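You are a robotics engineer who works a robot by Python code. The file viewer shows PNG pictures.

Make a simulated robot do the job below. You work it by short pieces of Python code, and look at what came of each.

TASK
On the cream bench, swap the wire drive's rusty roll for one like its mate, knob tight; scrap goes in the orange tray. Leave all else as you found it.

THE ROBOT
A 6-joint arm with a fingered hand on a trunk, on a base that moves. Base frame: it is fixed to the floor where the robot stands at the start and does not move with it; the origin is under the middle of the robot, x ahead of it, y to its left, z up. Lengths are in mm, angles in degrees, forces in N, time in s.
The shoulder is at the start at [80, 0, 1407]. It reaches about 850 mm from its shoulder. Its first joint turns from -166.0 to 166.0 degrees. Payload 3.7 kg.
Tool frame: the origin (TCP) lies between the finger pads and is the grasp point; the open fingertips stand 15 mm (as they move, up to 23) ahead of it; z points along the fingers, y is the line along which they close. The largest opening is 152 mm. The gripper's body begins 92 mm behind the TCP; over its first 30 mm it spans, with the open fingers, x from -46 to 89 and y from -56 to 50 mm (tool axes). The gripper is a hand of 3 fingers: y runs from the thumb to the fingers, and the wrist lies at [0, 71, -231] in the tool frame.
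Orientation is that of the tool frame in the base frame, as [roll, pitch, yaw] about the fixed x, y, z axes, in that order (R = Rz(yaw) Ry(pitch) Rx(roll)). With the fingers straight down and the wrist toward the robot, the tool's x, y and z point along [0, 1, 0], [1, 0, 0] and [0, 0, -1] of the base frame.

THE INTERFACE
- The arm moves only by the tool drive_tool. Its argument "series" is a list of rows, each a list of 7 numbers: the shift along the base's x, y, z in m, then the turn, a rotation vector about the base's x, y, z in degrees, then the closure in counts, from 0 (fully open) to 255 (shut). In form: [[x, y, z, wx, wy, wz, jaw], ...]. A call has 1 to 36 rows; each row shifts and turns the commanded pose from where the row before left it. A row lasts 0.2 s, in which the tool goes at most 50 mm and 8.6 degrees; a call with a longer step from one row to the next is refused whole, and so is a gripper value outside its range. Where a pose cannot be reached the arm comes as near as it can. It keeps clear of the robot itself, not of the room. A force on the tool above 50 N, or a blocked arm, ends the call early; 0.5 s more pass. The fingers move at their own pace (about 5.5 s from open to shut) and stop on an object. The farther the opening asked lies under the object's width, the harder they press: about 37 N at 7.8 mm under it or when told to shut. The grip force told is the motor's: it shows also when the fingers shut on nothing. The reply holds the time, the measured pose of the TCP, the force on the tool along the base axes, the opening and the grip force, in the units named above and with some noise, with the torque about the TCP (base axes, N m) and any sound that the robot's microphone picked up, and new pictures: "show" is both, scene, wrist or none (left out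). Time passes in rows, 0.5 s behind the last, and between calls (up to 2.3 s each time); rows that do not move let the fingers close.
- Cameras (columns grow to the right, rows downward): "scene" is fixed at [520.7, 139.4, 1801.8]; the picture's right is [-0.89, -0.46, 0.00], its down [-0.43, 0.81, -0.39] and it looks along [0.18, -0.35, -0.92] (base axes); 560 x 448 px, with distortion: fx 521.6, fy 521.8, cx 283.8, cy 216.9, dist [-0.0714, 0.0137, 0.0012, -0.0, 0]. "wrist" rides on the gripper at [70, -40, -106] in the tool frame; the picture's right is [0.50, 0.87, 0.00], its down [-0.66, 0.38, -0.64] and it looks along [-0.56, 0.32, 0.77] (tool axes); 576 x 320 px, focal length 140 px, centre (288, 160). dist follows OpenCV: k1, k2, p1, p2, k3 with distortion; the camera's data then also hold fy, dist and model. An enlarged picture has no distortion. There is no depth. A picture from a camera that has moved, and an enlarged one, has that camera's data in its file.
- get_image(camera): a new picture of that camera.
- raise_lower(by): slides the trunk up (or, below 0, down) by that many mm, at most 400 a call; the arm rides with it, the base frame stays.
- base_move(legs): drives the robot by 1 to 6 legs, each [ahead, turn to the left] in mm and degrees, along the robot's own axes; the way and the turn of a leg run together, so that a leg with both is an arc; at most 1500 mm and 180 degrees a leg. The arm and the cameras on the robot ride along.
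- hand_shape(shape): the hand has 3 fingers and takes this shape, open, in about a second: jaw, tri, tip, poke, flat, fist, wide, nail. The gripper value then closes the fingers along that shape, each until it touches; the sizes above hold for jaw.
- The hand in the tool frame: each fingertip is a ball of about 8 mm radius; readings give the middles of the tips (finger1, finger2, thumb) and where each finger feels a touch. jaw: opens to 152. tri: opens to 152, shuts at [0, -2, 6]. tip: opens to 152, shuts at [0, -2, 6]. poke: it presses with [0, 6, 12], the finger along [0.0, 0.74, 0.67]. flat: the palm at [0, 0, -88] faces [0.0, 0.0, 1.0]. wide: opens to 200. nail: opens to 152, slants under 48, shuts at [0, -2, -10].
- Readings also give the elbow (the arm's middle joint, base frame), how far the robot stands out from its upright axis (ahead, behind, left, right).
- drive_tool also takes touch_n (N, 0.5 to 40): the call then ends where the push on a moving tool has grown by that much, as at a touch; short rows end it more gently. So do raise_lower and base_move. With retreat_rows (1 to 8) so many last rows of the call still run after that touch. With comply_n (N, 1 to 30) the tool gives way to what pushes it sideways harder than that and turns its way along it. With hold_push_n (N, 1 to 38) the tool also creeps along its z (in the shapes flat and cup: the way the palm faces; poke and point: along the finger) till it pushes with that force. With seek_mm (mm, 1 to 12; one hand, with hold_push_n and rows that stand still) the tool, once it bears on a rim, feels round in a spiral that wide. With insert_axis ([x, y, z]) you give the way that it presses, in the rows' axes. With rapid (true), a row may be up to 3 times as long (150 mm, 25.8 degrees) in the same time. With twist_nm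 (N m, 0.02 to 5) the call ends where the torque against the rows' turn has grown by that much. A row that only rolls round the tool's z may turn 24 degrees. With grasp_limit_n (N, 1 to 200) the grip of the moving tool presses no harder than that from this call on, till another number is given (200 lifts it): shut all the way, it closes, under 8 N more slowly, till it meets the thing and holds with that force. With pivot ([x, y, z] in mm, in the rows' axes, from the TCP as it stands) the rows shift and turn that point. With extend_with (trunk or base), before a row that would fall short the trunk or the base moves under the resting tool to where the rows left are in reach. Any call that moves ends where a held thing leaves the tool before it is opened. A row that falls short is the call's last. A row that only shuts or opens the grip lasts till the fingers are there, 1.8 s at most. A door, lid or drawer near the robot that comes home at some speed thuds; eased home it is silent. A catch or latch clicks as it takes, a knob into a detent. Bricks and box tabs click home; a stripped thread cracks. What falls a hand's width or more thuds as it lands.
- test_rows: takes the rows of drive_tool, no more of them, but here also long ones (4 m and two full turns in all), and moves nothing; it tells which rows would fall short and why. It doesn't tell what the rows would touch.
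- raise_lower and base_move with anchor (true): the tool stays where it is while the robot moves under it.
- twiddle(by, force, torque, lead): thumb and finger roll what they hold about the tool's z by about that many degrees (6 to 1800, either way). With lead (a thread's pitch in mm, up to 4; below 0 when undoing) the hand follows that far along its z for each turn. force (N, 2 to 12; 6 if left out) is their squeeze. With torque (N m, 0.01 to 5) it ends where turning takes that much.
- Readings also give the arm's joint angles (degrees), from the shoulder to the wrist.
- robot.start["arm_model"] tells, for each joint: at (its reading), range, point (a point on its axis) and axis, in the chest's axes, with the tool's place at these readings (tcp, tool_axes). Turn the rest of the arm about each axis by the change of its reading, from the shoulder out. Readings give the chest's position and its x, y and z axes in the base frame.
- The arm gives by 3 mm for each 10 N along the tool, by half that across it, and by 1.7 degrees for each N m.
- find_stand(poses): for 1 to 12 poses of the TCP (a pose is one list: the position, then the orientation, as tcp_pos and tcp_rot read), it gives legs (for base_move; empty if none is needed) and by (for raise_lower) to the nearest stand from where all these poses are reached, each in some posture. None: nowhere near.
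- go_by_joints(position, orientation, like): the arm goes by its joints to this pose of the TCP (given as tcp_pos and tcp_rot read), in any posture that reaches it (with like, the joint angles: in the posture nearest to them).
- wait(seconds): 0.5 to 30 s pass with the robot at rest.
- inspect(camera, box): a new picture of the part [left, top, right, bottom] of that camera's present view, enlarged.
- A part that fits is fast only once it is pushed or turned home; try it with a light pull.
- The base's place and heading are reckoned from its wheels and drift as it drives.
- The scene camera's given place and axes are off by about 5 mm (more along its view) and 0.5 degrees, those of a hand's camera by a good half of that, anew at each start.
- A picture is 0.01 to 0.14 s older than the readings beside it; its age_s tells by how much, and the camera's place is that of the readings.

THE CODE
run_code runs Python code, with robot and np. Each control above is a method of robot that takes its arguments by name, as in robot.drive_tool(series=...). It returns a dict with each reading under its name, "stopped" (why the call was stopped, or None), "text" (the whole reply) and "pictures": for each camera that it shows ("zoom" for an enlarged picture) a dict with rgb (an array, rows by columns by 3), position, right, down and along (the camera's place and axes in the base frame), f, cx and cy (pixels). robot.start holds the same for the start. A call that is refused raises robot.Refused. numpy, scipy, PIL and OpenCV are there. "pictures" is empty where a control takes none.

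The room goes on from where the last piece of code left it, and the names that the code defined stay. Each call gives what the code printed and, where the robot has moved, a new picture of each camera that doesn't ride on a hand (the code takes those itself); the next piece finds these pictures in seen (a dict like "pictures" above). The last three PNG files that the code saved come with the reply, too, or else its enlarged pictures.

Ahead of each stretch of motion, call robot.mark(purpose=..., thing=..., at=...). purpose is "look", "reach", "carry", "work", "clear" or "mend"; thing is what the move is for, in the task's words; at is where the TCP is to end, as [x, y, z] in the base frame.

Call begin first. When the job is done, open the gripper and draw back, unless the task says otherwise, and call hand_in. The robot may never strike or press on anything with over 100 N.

Request:
begin()

```text
The code runs in /workdir/runs/start0.
clock: 0.0
tcp_pos: [365.3, -391.1, 922.0]
tcp_rot: [180.0, 0.0, 90.0]
wrist_force: [0.3, -0.3, -0.3]
ft_torque: [-0.03, 0.0, 0.0]
width: 151.9
grip_force: 0.1
shape: jaw
fingertips: [[73.0, 42.0, 5.9], [-73.1, 41.9, 6.1], [-0.2, -83.7, 7.1]]
joint angles: [47.6, 45.1, 0.0, 44.3, -31.6, -115.2, -54.7]
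elbow: [258.6, -199.3, 1189.8]
trunk travel left (down, up): [-767.0, 73.0]
robot x, y, heading: [2.9, 0.2, -0.2]
stands out: [498.0, 268.0, 304.0, 475.0]
chest position: [-0.9, 0.6, 1406.5]
chest axes: [[1.0, 0.0, 0.0], [0.0, 1.0, 0.0001], [0.0, -0.0001, 1.0]]
at 0 s; pictures: scene
```

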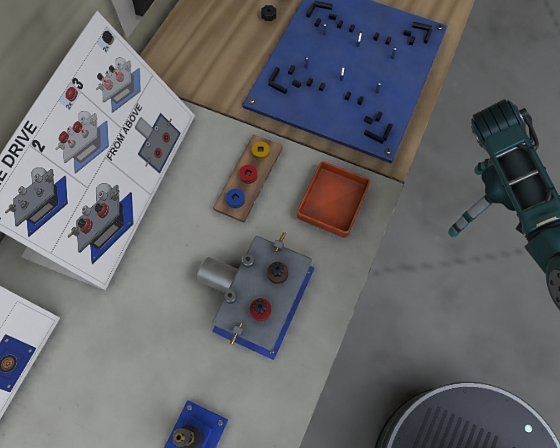

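```python
print(robot.start['text'])
print({k:v for k,v in robot.start.items() if k not in('pictures','text')})
from PIL import Image
def sv(p,name,scale=1):
    im=Image.fromarray(np.asarray(p['rgb']).astype('uint8'))
    if scale!=1: im=im.resize((int(im.width*scale),int(im.height*scale)),Image.LANCZOS)
    im.save(name)
z1=robot.inspect(camera='scene',box=[185,225,335,365])['pictures']['zoom']; sv(z1,'a.png')
z2=robot.inspect(camera='scene',box=[0,10,200,290])['pictures']['zoom']; sv(z2,'b.png')
z3=robot.inspect(camera='scene',box=[200,125,300,225])['pictures']['zoom']; sv(z3,'c.png')
print({k:(v if k!='rgb' else v.shape) for k,v in z1.items()})
```

```text
clock: 0.0
tcp_pos: [365.3, -391.1, 922.0]
tcp_rot: [180.0, 0.0, 90.0]
wrist_force: [0.3, -0.3, -0.3]
ft_torque: [-0.03, 0.0, 0.0]
width: 151.9
grip_force: 0.1
shape: jaw
fingertips: [[73.0, 42.0, 5.9], [-73.1, 41.9, 6.1], [-0.2, -83.7, 7.1]]
joint angles: [47.6, 45.1, 0.0, 44.3, -31.6, -115.2, -54.7]
elbow: [258.6, -199.3, 1189.8]
trunk travel left (down, up): [-767.0, 73.0]
robot x, y, heading: [2.9, 0.2, -0.2]
stands out: [498.0, 268.0, 304.0, 475.0]
chest position: [-0.9, 0.6, 1406.5]
chest axes: [[1.0, 0.0, 0.0], [0.0, 1.0, 0.0001], [0.0, -0.0001, 1.0]]
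{'stopped': None, 'clock': 0.0, 'tcp_pos': [365.3, -391.1, 922.0], 'tcp_rot': [180.0, 0.0, 90.0], 'wrist_force': [0.3, -0.3, -0.3], 'ft_torque': [-0.03, 0.0, 0.0], 'width': 151.9, 'grip_force': 0.1, 'shape': 'jaw', 'fingertips': [[73.0, 42.0, 5.9], [-73.1, 41.9, 6.1], [-0.2, -83.7, 7.1]], 'joint angles': [47.6, 45.1, 0.0, 44.3, -31.6, -115.2, -54.7], 'elbow': [258.6, -199.3, 1189.8], 'trunk travel left (down, up)': [-767.0, 73.0], 'robot x, y, heading': [2.9, 0.2, -0.2], 'stands out': [498.0, 268.0, 304.0, 475.0], 'chest position': [-0.9, 0.6, 1406.5], 'chest axes': [[1.0, 0.0, 0.0], [0.0, 1.0, 0.0001], [0.0, -0.0001, 1.0]], 'arm_model': {'at': [47.62, 45.13, 0.0, 44.27, -31.64, -115.17, -54.71], 'range': [[-164.0, 164.0], [-66.0, 124.0], [0.0, 0.0], [2.0, 147.0], [-164.0, 164.0], [-115.0, 55.0], [-172.0, 172.0]], 'point': [[80.0, 0.2, 98.3], [80.0, 0.2, 0.1], [128.9, -53.4, -72.2], [259.7, -196.8, -215.8], [315.9, -258.4, -251.7], [435.8, -389.9, -253.6], [390.8, -389.9, -307.2]], 'axis': [[0.0, -0.0001, -1.0], [-0.7387, -0.674, 0.0001], [0.0, 0.0, 0.0], [-0.7387, -0.674, 0.0001], [0.674, -0.7387, -0.0102], [-0.6253, -0.5778, 0.5246], [-0.6427, -0.0001, -0.7661]], 'slides': [False, False, False, False, False, False, False], 'tcp': [365.1, -389.9, -484.1], 'tool_axes': [[-0.0001, 1.0, -0.0001], [1.0, 0.0001, 0.0001], [0.0001, -0.0001, -1.0]]}}
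{'position': array([ 520.7,  139.4, 1801.8]), 'right': array([-0.8854, -0.4649,  0.    ]), 'down': array([-0.4276,  0.8143, -0.3925]), 'along': array([ 0.1825, -0.3475, -0.9198]), 'f': 1647.9, 'cx': 355.9, 'cy': -25.7, 'age_s': 0.047, 'rgb': (445, 560, 3)}
at 0 s; pictures: a.png, b.png, c.png
```

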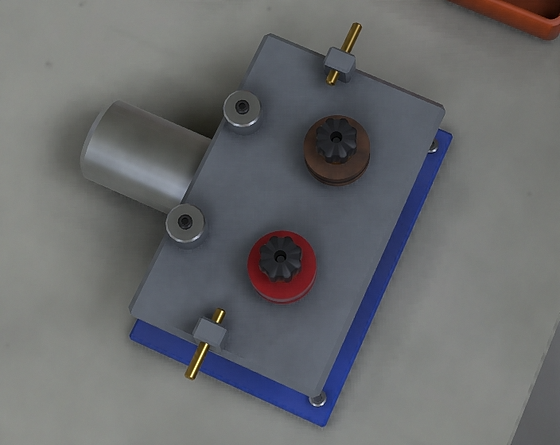

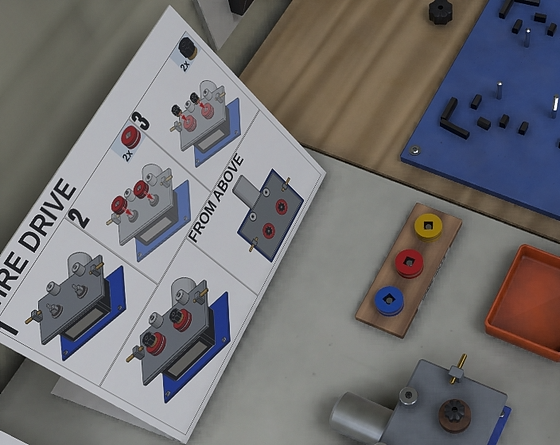

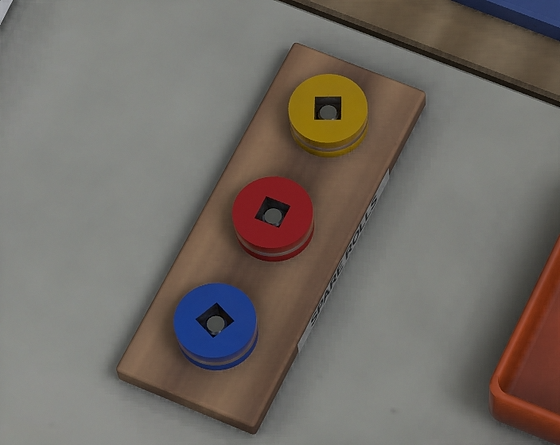

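```python
def zoom(box,name,cam='scene',rot=0,scale=1):
    z=robot.inspect(camera=cam,box=box)['pictures']['zoom']
    im=Image.fromarray(z['rgb'].astype('uint8'))
    if scale!=1: im=im.resize((int(im.width*scale),int(im.height*scale)),Image.LANCZOS)
    if rot: im=im.rotate(rot,expand=True,resample=Image.BICUBIC)
    im.save(name); return z
zoom([0,160,80,240],'a.png',rot=-55,scale=1.5)
zoom([45,80,125,180],'b.png',rot=-55,scale=1.5)
zoom([80,20,160,115],'c.png',rot=-55,scale=1.5)
```

```text
at 0 s; pictures: a.png, b.png, c.png
```

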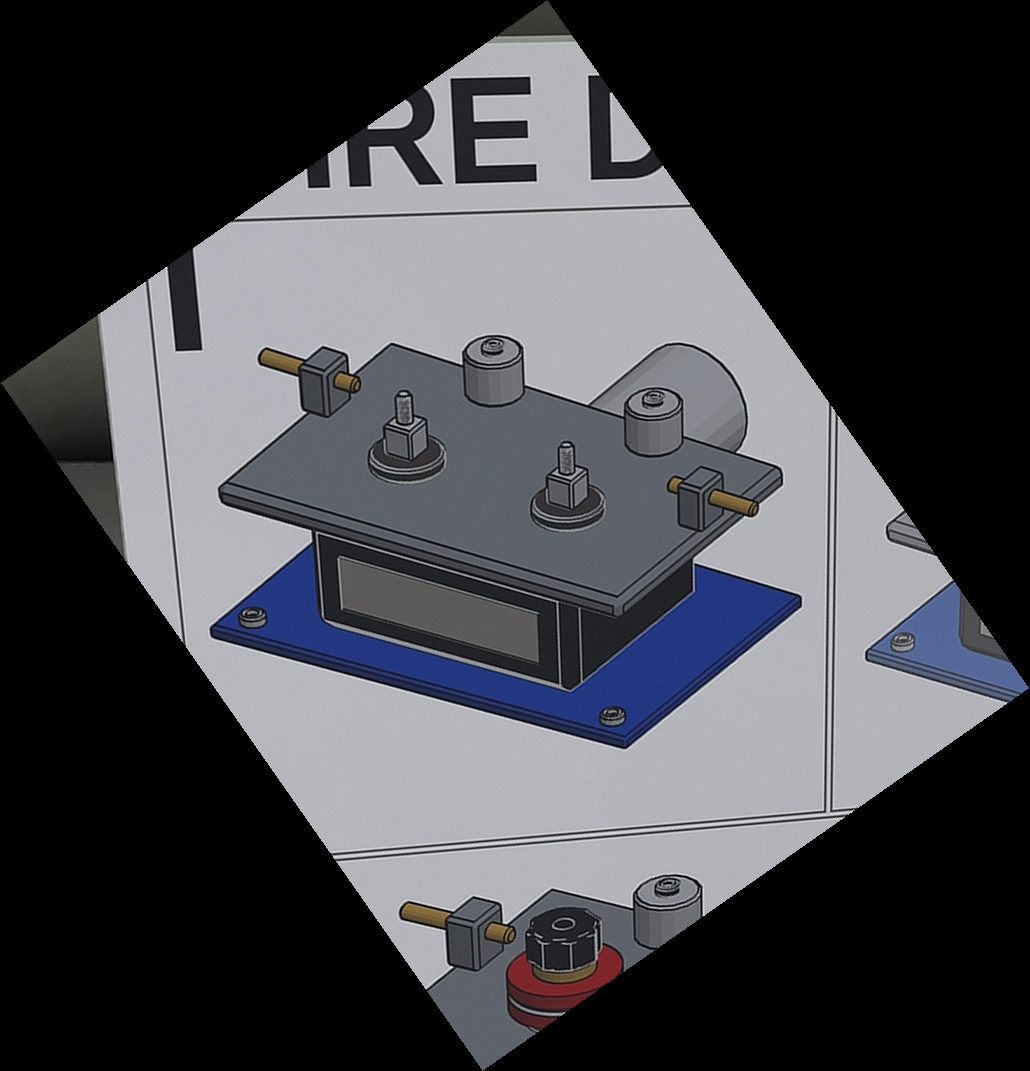

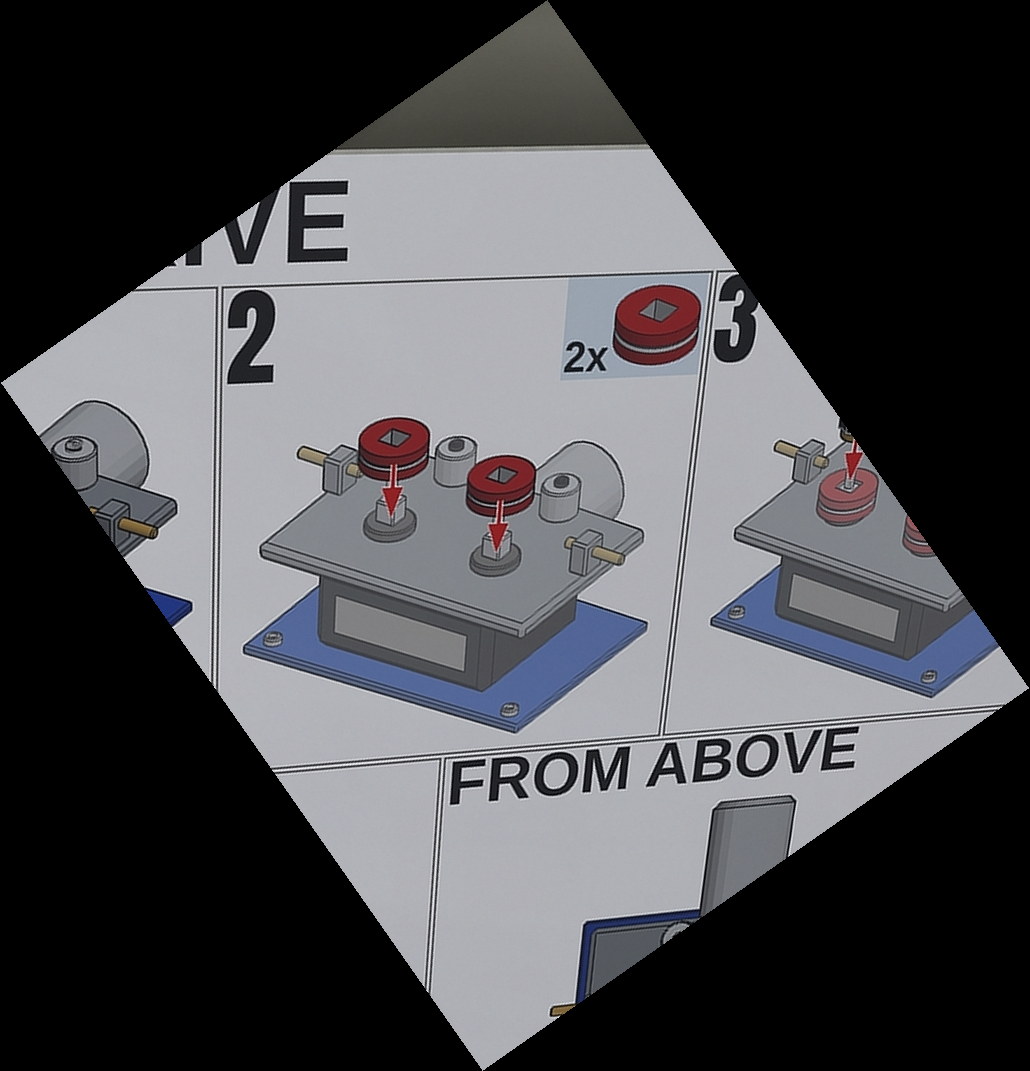

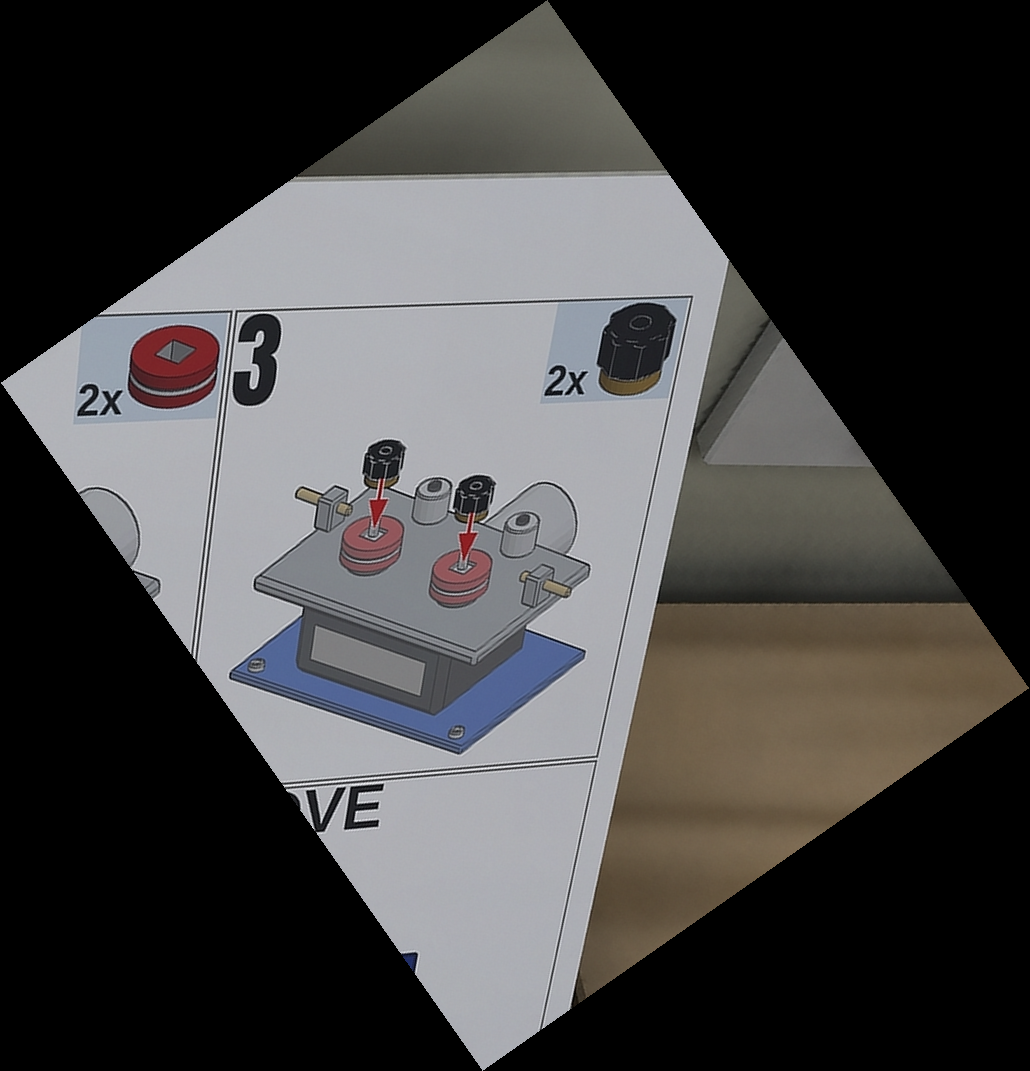

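```python
zr=zoom([257,252,297,292],'a.png',scale=2)
zm=zoom([240,289,280,329],'b.png',scale=2)
zs=zoom([229,154,269,194],'c.png',scale=2)
for z in (zr,zm,zs): print({k:(v if k!='rgb' else v.shape) for k,v in z.items()})
```

```text
{'position': array([ 520.7,  139.4, 1801.8]), 'right': array([-0.8854, -0.4649,  0.    ]), 'down': array([-0.4276,  0.8143, -0.3925]), 'along': array([ 0.1825, -0.3475, -0.9198]), 'f': 5800.9, 'cx': 355.4, 'cy': -390.4, 'age_s': 0.047, 'rgb': (445, 560, 3)}
{'position': array([ 520.7,  139.4, 1801.8]), 'right': array([-0.8854, -0.4649,  0.    ]), 'down': array([-0.4276,  0.8143, -0.3925]), 'along': array([ 0.1825, -0.3475, -0.9198]), 'f': 5776.2, 'cx': 544.2, 'cy': -799.3, 'age_s': 0.047, 'rgb': (445, 560, 3)}
{'position': array([ 520.7,  139.4, 1801.8]), 'right': array([-0.8854, -0.4649,  0.    ]), 'down': array([-0.4276,  0.8143, -0.3925]), 'along': array([ 0.1825, -0.3475, -0.9198]), 'f': 5788.5, 'cx': 666.6, 'cy': 699.3, 'age_s': 0.047, 'rgb': (445, 560, 3)}
at 0 s; pictures: a.png, b.png, c.png
```

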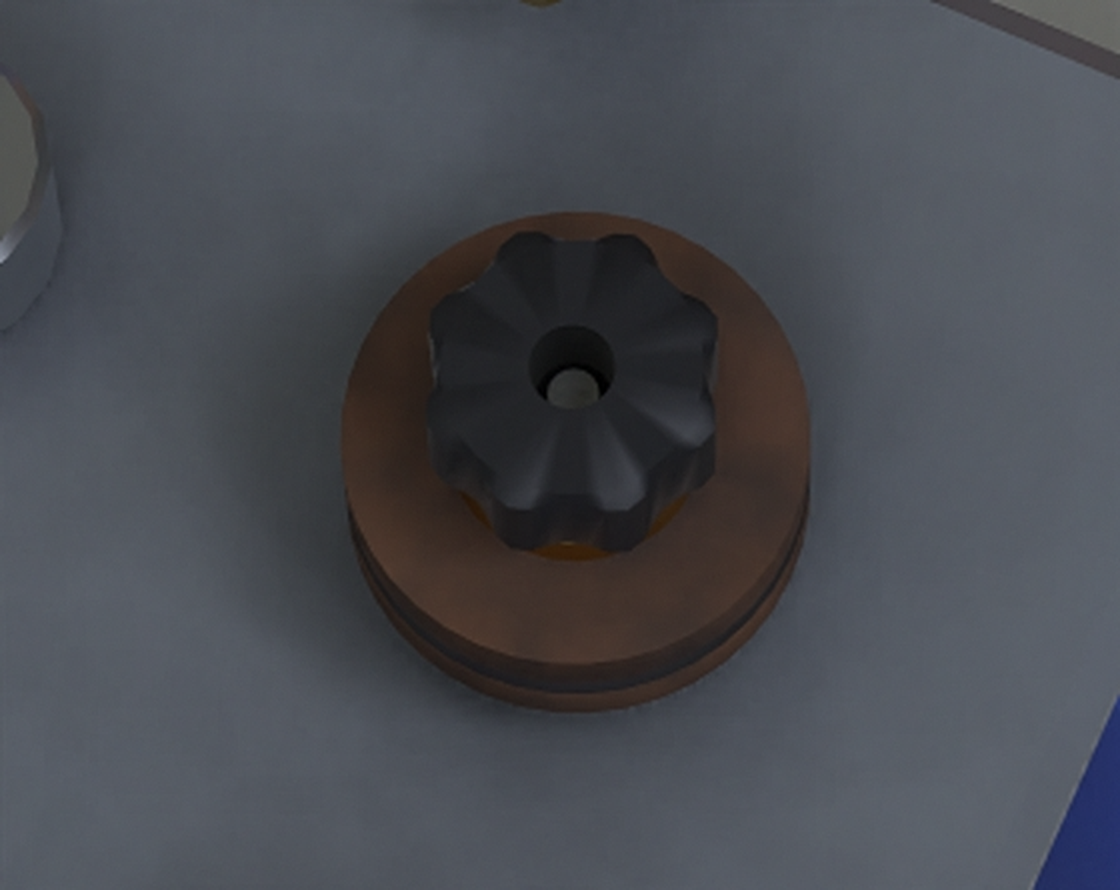

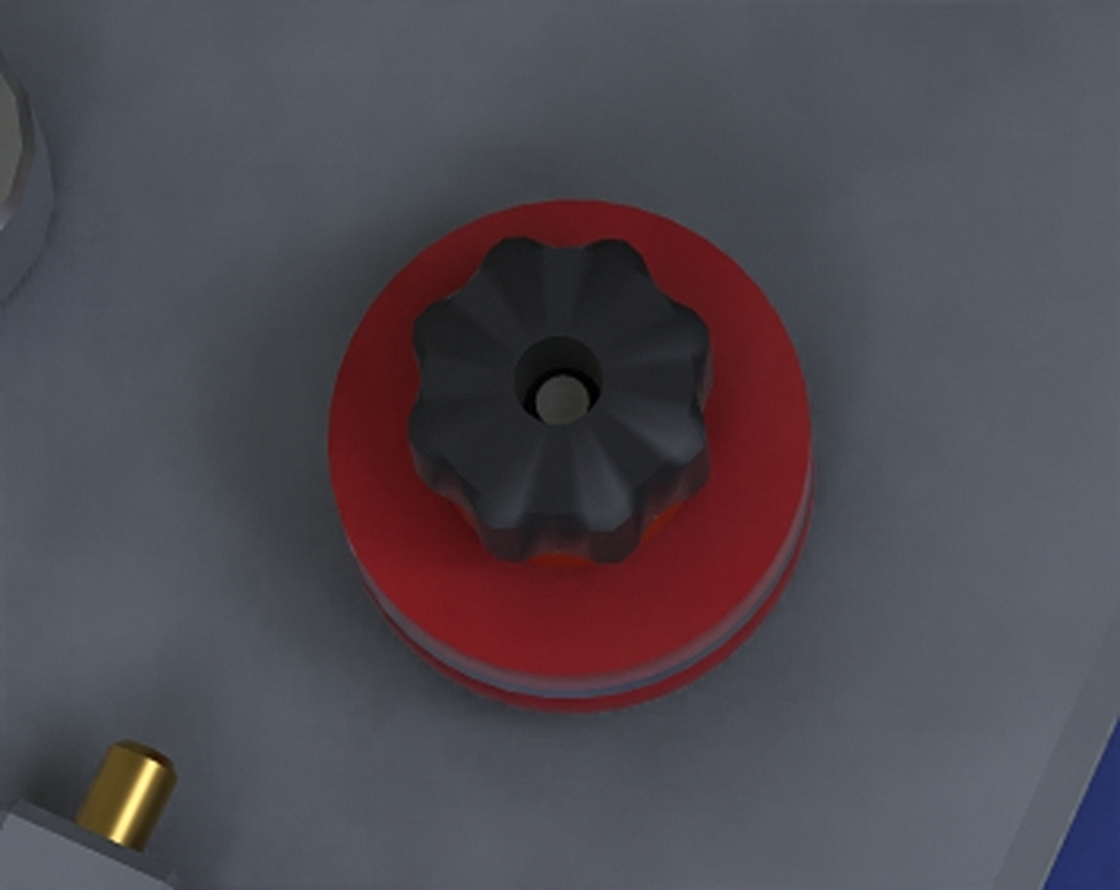

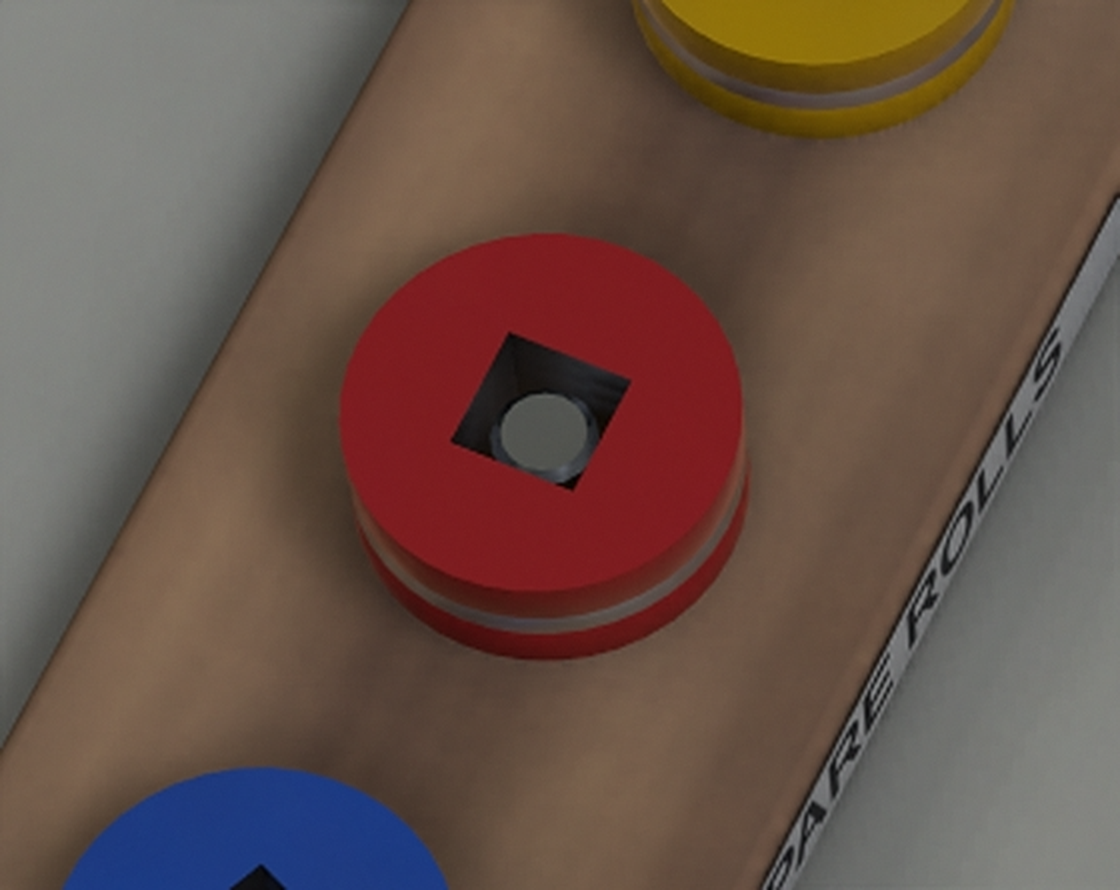

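```python
r=robot.get_image(camera='wrist'); w0=r['pictures']['wrist']; sv(w0,'a.png',2)
print({k:(v if k!='rgb' else v.shape) for k,v in w0.items()})
s0=robot.get_image(camera='scene')['pictures']['scene']; sv(s0,'b.png',2)
print({k:(v if k!='rgb' else v.shape) for k,v in s0.items()})
zoom([125,100,195,185],'c.png',rot=-55,scale=1.5)
```

```text
{'position': array([ 326.3, -319. , 1030.2]), 'right': array([8.66e-01, 5.00e-01, 3.00e-04]), 'down': array([ 0.3827, -0.6633,  0.6432]), 'along': array([ 0.3218, -0.5569, -0.7658]), 'f': 140.2, 'cx': 288.0, 'cy': 160.0, 'age_s': 0.027, 'rgb': (320, 576, 3)}
{'position': array([ 520.7,  139.4, 1801.8]), 'right': array([-0.8854, -0.4649,  0.    ]), 'down': array([-0.4276,  0.8143, -0.3925]), 'along': array([ 0.1825, -0.3475, -0.9198]), 'f': 521.6, 'cx': 283.8, 'cy': 216.9, 'fy': 521.8, 'dist': array([-0.0714,  0.0137,  0.0012, -0.    ,  0.    ]), 'model': 'radial', 'age_s': 0.047, 'rgb': (448, 560, 3)}
at 0 s; pictures: a.png, b.png, c.png
```

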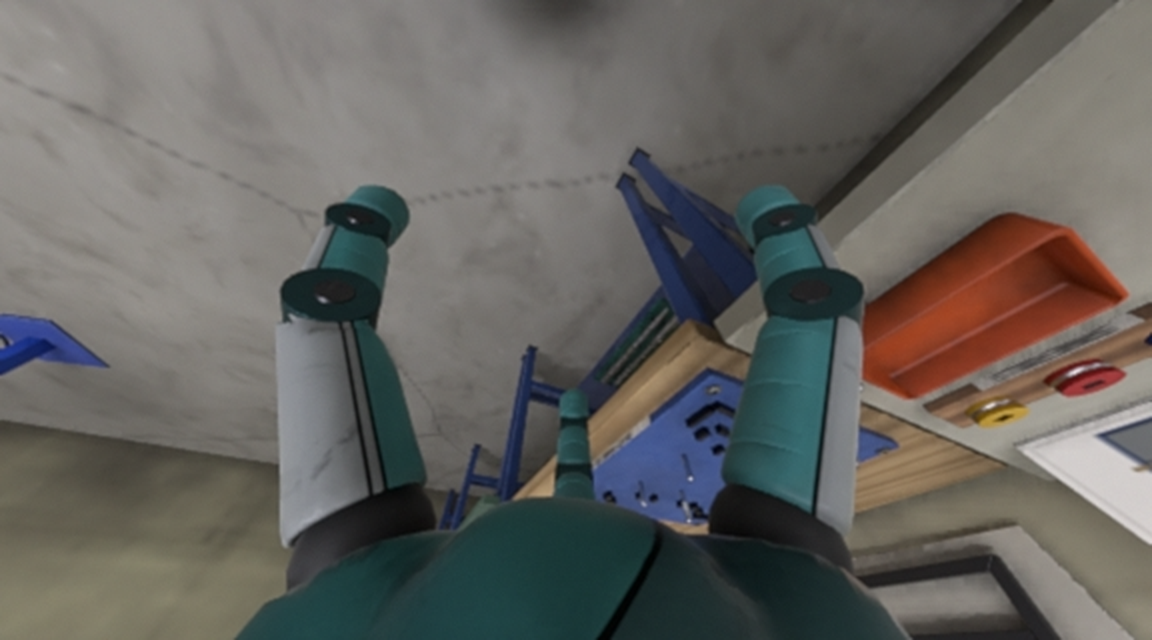

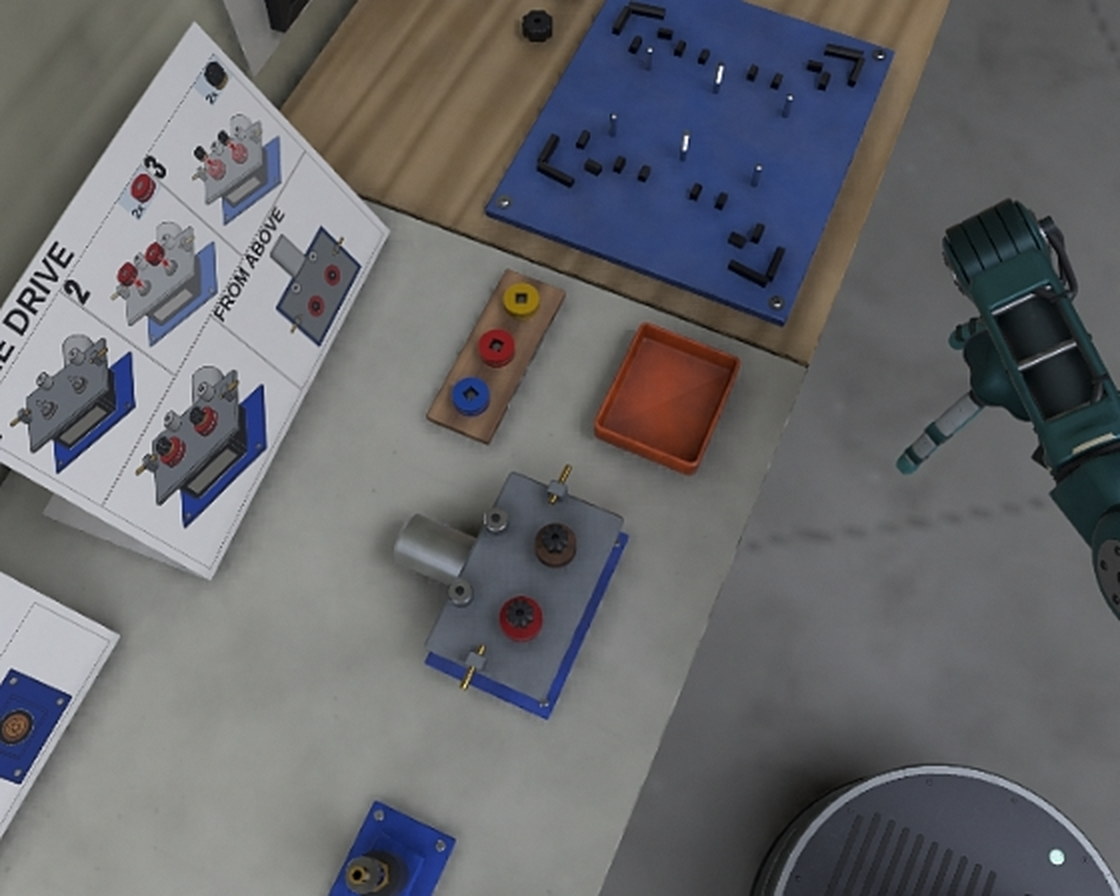

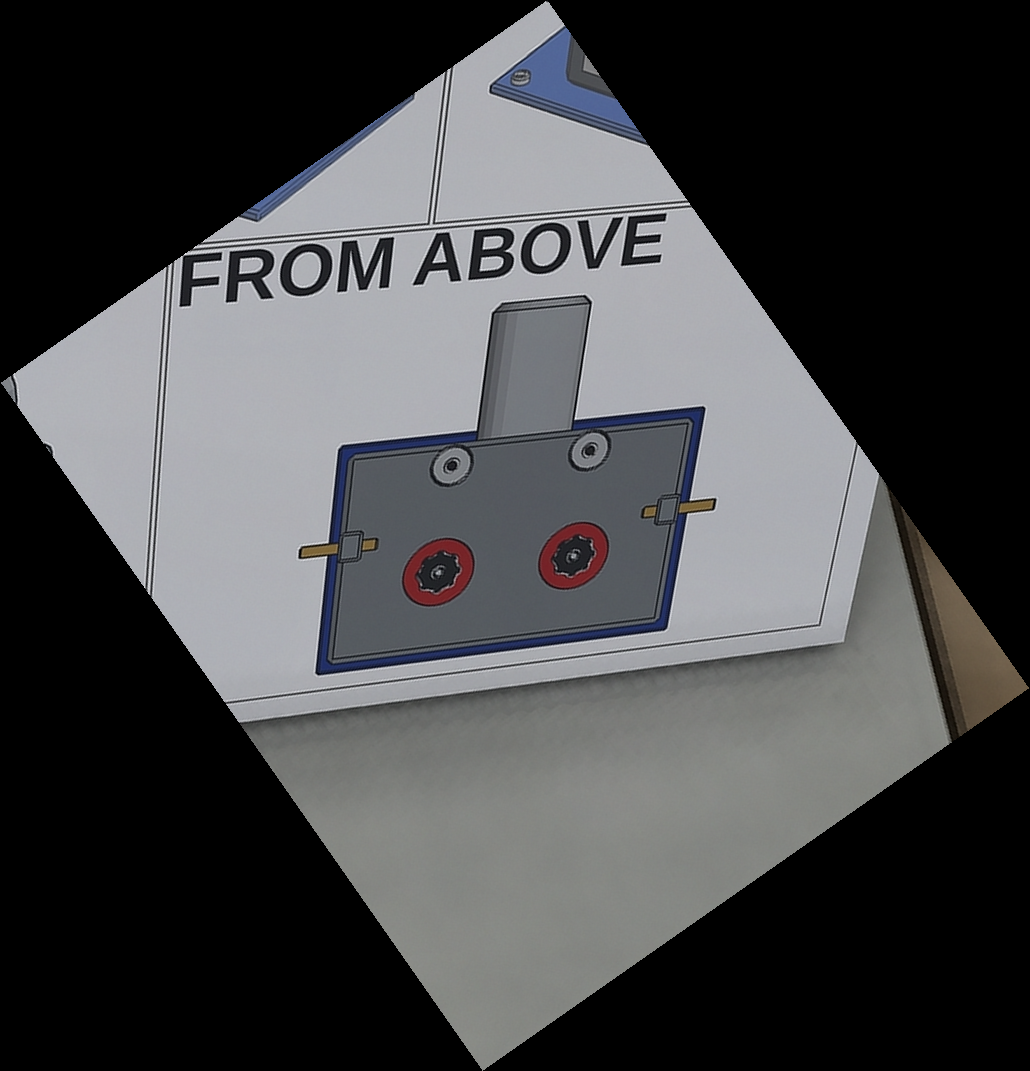

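```python
zw=zoom([475,165,576,225],'a.png',cam='wrist',scale=2)
print({k:(v if k!='rgb' else v.shape) for k,v in zw.items()})
import cv2
def ray(p,u,v):
    if 'dist' in p and p.get('dist') is not None:
        K=np.array([[p['f'],0,p['cx']],[0,p.get('fy',p['f']),p['cy']],[0,0,1.]])
        x,y=cv2.undistortPoints(np.array([[[u,v]]],float),K,np.array(p['dist'],float))[0,0]
    else:
        x=(u-p['cx'])/p['f']; y=(v-p['cy'])/p['f']
    d=np.array(p['along'])+x*np.array(p['right'])+y*np.array(p['down'])
    return np.array(p['position'],float),d/np.linalg.norm(d)
def atz(p,u,v,z):
    o,d=ray(p,u,v); return o+d*(z-o[2])/d[2]
def tri(rays):
    A=np.zeros((3,3));b=np.zeros(3)
    for o,d in rays:
        M=np.eye(3)-np.outer(d,d);A+=M;b+=M@o
    P=np.linalg.solve(A,b)
    return P,[round(float(np.linalg.norm(np.cross(P-o,d))),2) for o,d in rays]
def proj(p,P):
    q=np.array(P,float)-p['position']; z=q@p['along']
    return np.stack([p['cx']+p['f']*(q@p['right'])/z,p['cy']+p['f']*(q@p['down'])/z],-1)
np.set_printoptions(precision=2,suppress=True)
zt=zoom([420,95,576,210],'b.png',cam='wrist',scale=2)
zts=zoom([285,150,385,245],'c.png',scale=2)
```

```text
{'position': array([ 326.3, -319. , 1030.2]), 'right': array([8.66e-01, 5.00e-01, 3.00e-04]), 'down': array([ 0.3827, -0.6633,  0.6432]), 'along': array([ 0.3218, -0.5569, -0.7658]), 'f': 747.9, 'cx': -960.0, 'cy': -26.7, 'age_s': 0.027, 'rgb': (320, 576, 3)}
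at 0 s; pictures: a.png, b.png, c.png
```

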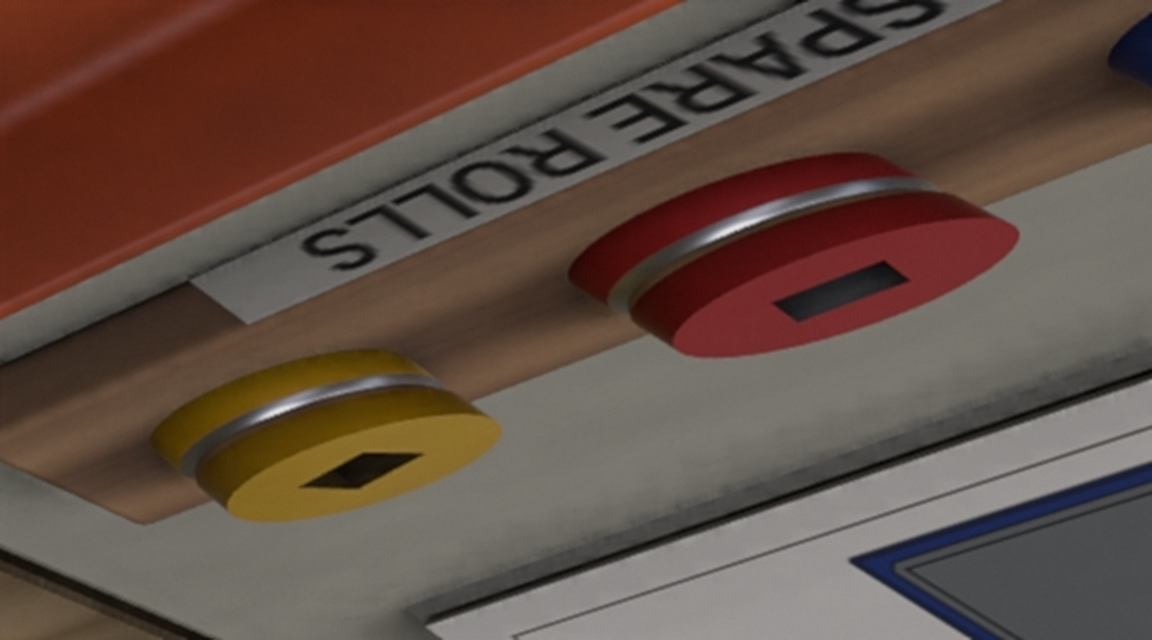

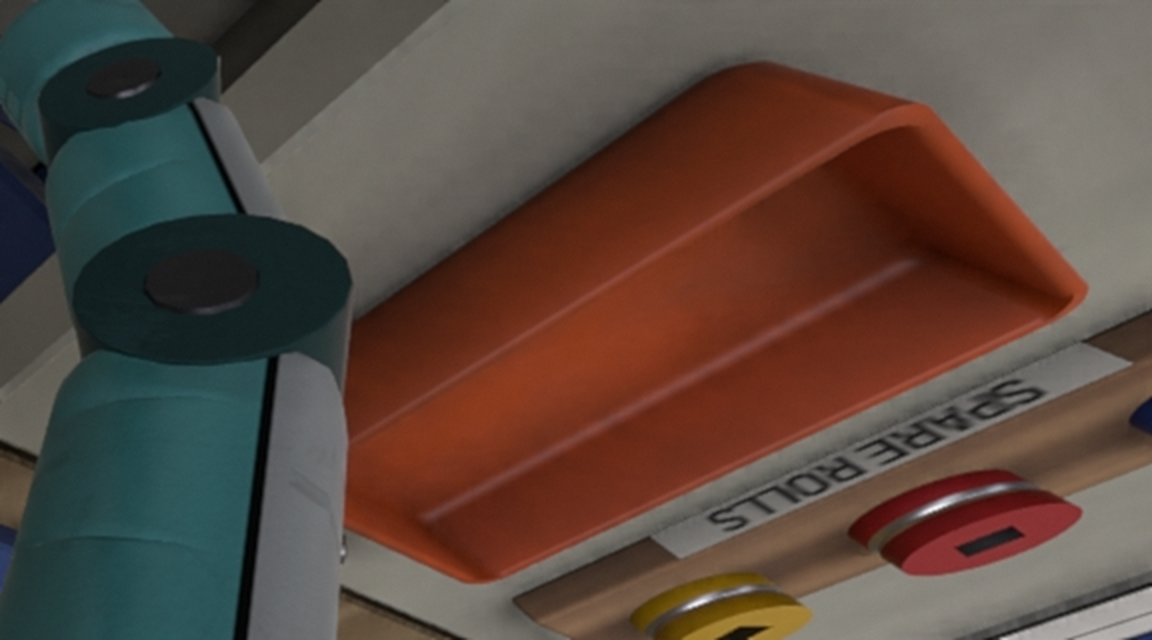

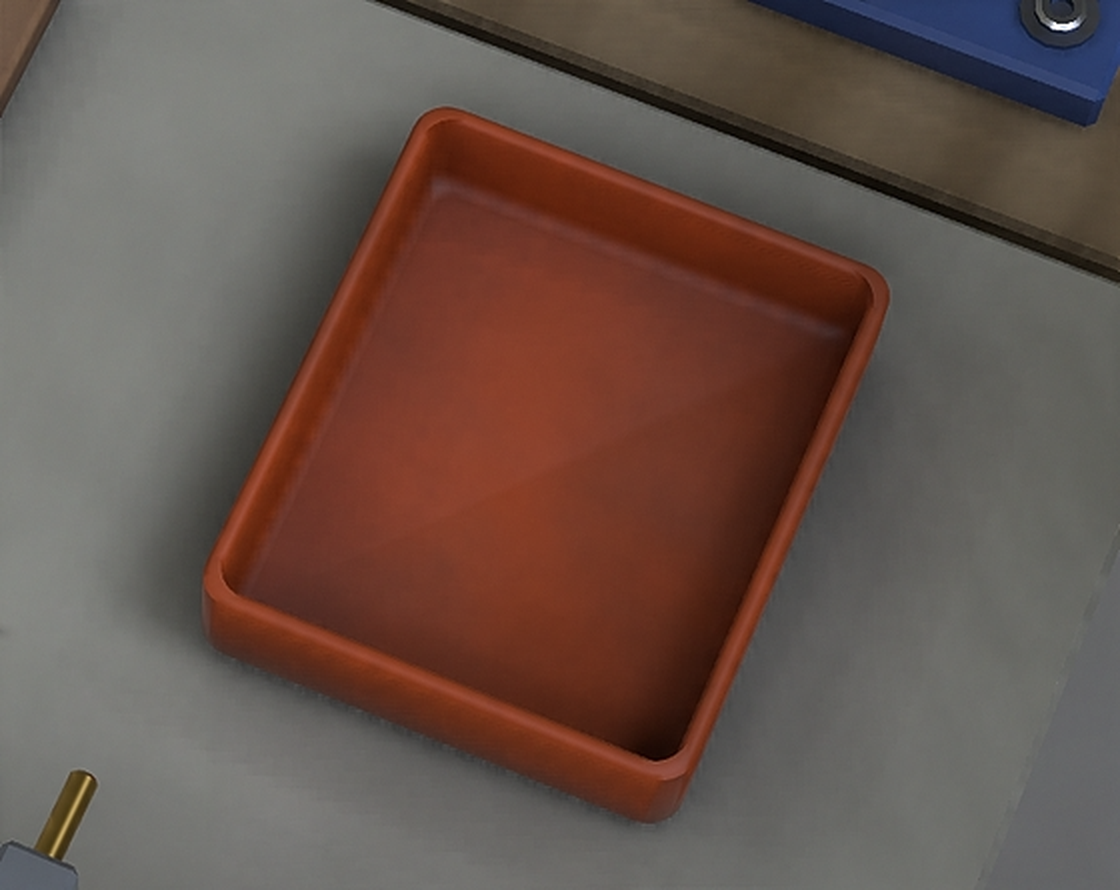

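```python
P,e=tri([ray(zw,841/2,291/2),ray(zs,541/2,411/2)]);print('red spare top',P,e)
zS=P[2]
cs=[atz(zs,u/2,v/2,zS) for u,v in[(510,331),(632,380),(574,492),(450,441)]]
for i in range(4):
    d=cs[(i+1)%4]-cs[i];print(cs[i],np.linalg.norm(d),np.degrees(np.arctan2(d[1],d[0])))
D=np.linalg.norm(atz(zs,341/2,412/2,zS)-atz(zs,743/2,412/2,zS));print('D',D)
for z in range(880,990,10):
    print(z,np.linalg.norm(atz(zr,342/2,437/2,z)-atz(zr,810/2,437/2,z)),atz(zr,576/2,437/2,z),atz(zr,571/2,366/2,z), np.linalg.norm(atz(zm,329/2,437/2,z)-atz(zm,812/2,437/2,z)),atz(zm,570/2,437/2,z))
for a,b in [((478,580),(432,112)),((1083,292),(208,585)),((922,108),(678,775))]:
    print(tri([ray(zt,a[0]/2,a[1]/2),ray(zts,b[0]/2,b[1]/2)]))
print(tri([ray(zt,757/2,62/2),ray(zts,665/2,820/2)]))
for z in (zS,zS-10,zS-14,zS-16,zS-18):print(z,atz(zs,541/2,591/2,z),atz(zs,545/2,660/2,z))
```

```text
red spare top [ 812.82 -264.69  879.16] [2.97, 2.97]
[ 818.18 -267.35  879.16] 12.1920249200715 -176.47001155692203
[ 806.01 -268.1   879.16] 12.36627215033974 94.21174445786806
[ 805.1  -255.76  879.16] 12.392178047384087 3.1347048869697587
[ 817.47 -255.09  879.16] 12.280016932530426 -86.71597703253967
D 36.147004399814385
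880 38.69441133738591 [ 662.57 -106.76  880.  ] [ 665.81 -111.97  880.  ] 38.971462020878896 [657.61 -31.32 880.  ]
890 38.274641199206414 [ 661.03 -104.09  890.  ] [ 664.24 -109.25  890.  ] 38.54868634263103 [656.13 -29.46 890.  ]
900 37.854871061027 [ 659.49 -101.42  900.  ] [ 662.66 -106.52  900.  ] 38.1259106643833 [654.64 -27.61 900.  ]
910 37.43510092284737 [657.95 -98.75 910.  ] [ 661.09 -103.79  910.  ] 37.703134986135545 [653.15 -25.76 910.  ]
920 37.01533078466795 [656.41 -96.07 920.  ] [ 659.51 -101.06  920.  ] 37.28035930788779 [651.67 -23.91 920.  ]
930 36.59556064648843 [654.88 -93.4  930.  ] [657.94 -98.34 930.  ] 36.85758362964006 [650.18 -22.06 930.  ]
940 36.175790508308914 [653.34 -90.73 940.  ] [656.36 -95.61 940.  ] 36.434807951392195 [648.7 -20.2 940. ]
950 35.7560203701294 [651.8  -88.06 950.  ] [654.79 -92.88 950.  ] 36.01203227314444 [647.21 -18.35 950.  ]
960 35.33625023194998 [650.26 -85.39 960.  ] [653.22 -90.16 960.  ] 35.58925659489669 [645.73 -16.5  960.  ]
970 34.91648009377047 [648.72 -82.72 970.  ] [651.64 -87.43 970.  ] 35.16648091664906 [644.24 -14.65 970.  ]
980 34.49670995559084 [647.18 -80.05 980.  ] [650.07 -84.7  980.  ] 34.743705238401304 [642.76 -12.8  980.  ]
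(array([ 692.76, -353.49,  881.64]), [2.9, 2.9])
(array([ 684.86, -230.45,  881.26]), [1.21, 1.21])
(array([ 581.7 , -237.01,  884.21]), [2.18, 2.18])
(array([ 581.65, -237.36,  858.06]), [2.23, 2.23])
879.1567267505915 [ 802.86 -245.71  879.16] [ 799.18 -239.86  879.16]
869.1567267505915 [ 805.92 -249.88  869.16] [ 802.2  -243.97  869.16]
865.1567267505915 [ 807.14 -251.55  865.16] [ 803.4  -245.62  865.16]
863.1567267505915 [ 807.75 -252.39  863.16] [ 804.01 -246.44  863.16]
861.1567267505915 [ 808.36 -253.22  861.16] [ 804.61 -247.26  861.16]
at 0 s; pictures: none, as the robot has not moved
```

```python
from scipy.spatial.transform import Rotation as Rot
from scipy.optimize import least_squares
am=robot.start['arm_model']
idx=[0,1,3,4,5,6]
def fk(q,chest=np.array([-0.9,0.6,1406.5])):
    R=np.eye(3);t=np.zeros(3);pts=[]
    for i in range(7):
        if i==2: continue
        a=np.array(am['axis'][i]);a/=np.linalg.norm(a);p=np.array(am['point'][i])
        pts.append(R@p+t+chest)
        Ri=Rot.from_rotvec(a*np.radians(q[i]-am['at'][i])).as_matrix()
        t=R@(p-Ri@p)+t;R=R@Ri
    return R@np.array(am['tcp'])+t+chest,R@np.array(am['tool_axes']).T,pts
def Rm(rpy): return Rot.from_euler('xyz',rpy,degrees=True).as_matrix()
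def ik(P,rpy,q0,chest=np.array([-0.9,0.6,1406.5])):
    Rt=Rm(rpy);lo=np.array([am['range'][i][0] for i in idx]);hi=np.array([am['range'][i][1] for i in idx])
    def f(x):
        q=np.zeros(7);q[idx]=x;p,R,_=fk(q,chest)
        return np.r_[p-P,300*Rot.from_matrix(R@Rt.T).as_rotvec()]
    s=least_squares(f,np.clip(np.array(q0)[idx],lo+.01,hi-.01),bounds=(lo,hi))
    q=np.zeros(7);q[idx]=s.x;return q,np.linalg.norm(s.fun)
for name,P in [('knob',[653,-90,960]),('spare',[812,-262,878]),('tray',[635,-295,870])]:
    q=am['at'];print(name)
    for yaw in range(90,-181,-22):
        q,e=ik(np.array(P,float),[180,0,yaw],q);print(yaw,q.round(0),round(e,1))
    q=am['at']
    for yaw in range(112,250,22):
        q,e=ik(np.array(P,float),[180,0,yaw],q);print(yaw,q.round(0),round(e,1))
```

```text
knob
90 [   8.   66.    0.   14.   -6. -111.   -9.] 61.5
68 [  10.   65.    0.   14.    8. -111.   12.] 60.9
46 [  13.   65.    0.   14.   21. -107.   32.] 53.6
24 [ 14.  65.   0.  14.  31. -99.  51.] 40.6
2 [ 16.  64.   0.  14.  38. -89.  68.] 23.1
-20 [ 16.  63.   0.  14.  41. -77.  84.] 3.3
-42 [ 15.  68.   0.   2.  42. -59.  98.] 14.0
-64 [ 14.  67.   0.   2.  36. -46. 121.] 30.4
-86 [ 11.  67.   0.   2.  17. -36. 154.] 40.4
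-108 [ 13.  67.   0.   2.  11. -32. 172.] 67.0
-130 [ 19.  63.   0.   2.  22. -27. 172.] 143.1
-152 [ 22.  57.   0.   2.  38. -12. 172.] 216.8
-174 [  6.  65.   0.   2. 139.  55.  95.] 67.2
112 [   6.   65.    0.   14.  -19. -108.  -29.] 55.4
134 [   4.   65.    0.   14.  -29. -101.  -47.] 43.3
156 [  3.  64.   0.  14. -37. -91. -65.] 26.6
178 [  2.  63.   0.  13. -41. -79. -81.] 7.0
200 [  2.  68.   0.   2. -43. -61. -94.] 10.5
222 [   4.   68.    0.    2.  -38.  -48. -116.] 27.8
244 [   7.   67.    0.    2.  -22.  -37. -147.] 39.2
spare
90 [ 18.  63.   0.  14. -12. -89. -16.] 230.2
68 [ 20.  63.   0.  14.   1. -91.   2.] 232.7
46 [ 21.  63.   0.  14.  14. -89.  20.] 228.9
24 [ 23.  62.   0.  14.  26. -83.  37.] 219.2
2 [ 24.  61.   0.  14.  36. -74.  54.] 205.1
-20 [ 24.  61.   0.  14.  42. -63.  69.] 188.3
-42 [ 24.  60.   0.  14.  46. -51.  85.] 171.1
-64 [ 23.  59.   0.  14.  44. -38. 103.] 156.1
-86 [ 22.  59.   0.  14.  33. -27. 131.] 145.6
-108 [ 20.  59.   0.  13.   6. -20. 172.] 141.6
-130 [ 24.  62.   0.   2.  19. -10. 172.] 166.0
-152 [ 27.  58.   0.   2.  35.  -1. 172.] 212.5
-174 [ 16.  60.   0.  13. 134.  49.  93.] 168.6
112 [ 17.  62.   0.  14. -24. -84. -34.] 221.7
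134 [ 16.  62.   0.  14. -34. -76. -50.] 208.3
156 [ 15.  61.   0.  13. -41. -65. -66.] 191.9
178 [ 16.  60.   0.  13. -45. -54. -81.] 174.6
200 [ 16.  59.   0.  14. -45. -41. -99.] 159.0
222 [  18.   59.    0.   14.  -37.  -29. -124.] 147.3
244 [  19.   59.    0.   14.  -11.  -21. -165.] 141.7
tray
90 [ 25.  59.   0.  14. -16. -96. -23.] 119.1
68 [ 27.  59.   0.  14.  -4. -99.  -5.] 123.9
46 [ 30.  59.   0.  14.   9. -98.  14.] 122.5
24 [ 31.  59.   0.  14.  22. -93.  31.] 114.9
2 [ 33.  58.   0.  14.  32. -85.  48.] 102.0
-20 [ 34.  57.   0.  14.  39. -75.  64.] 85.3
-42 [ 34.  56.   0.  14.  44. -63.  80.] 66.9
-64 [ 33.  56.   0.  14.  44. -50.  97.] 49.3
-86 [ 32.  55.   0.  14.  37. -37. 120.] 35.2
-108 [ 29.  55.   0.  14.  15. -27. 158.] 27.4
-130 [ 32.  59.   0.   2.  14. -17. 172.] 60.9
-152 [ 36.  55.   0.   2.  27. -10. 172.] 132.1
-174 [ 23.  56.   0.  13. 136.  51.  85.] 50.8
112 [ 24.  59.   0.  14. -27. -89. -41.] 108.4
134 [ 23.  58.   0.  14. -36. -80. -57.] 93.2
156 [ 22.  57.   0.  13. -42. -69. -72.] 75.4
178 [ 22.  56.   0.  13. -45. -56. -89.] 57.0
200 [  24.   55.    0.   14.  -42.  -43. -109.] 41.0
222 [  26.   55.    0.   14.  -28.  -31. -139.] 30.0
244 [  26.   57.    0.    8.   -8.  -22. -172.] 33.3
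at 0 s; pictures: none, as the robot has not moved
```

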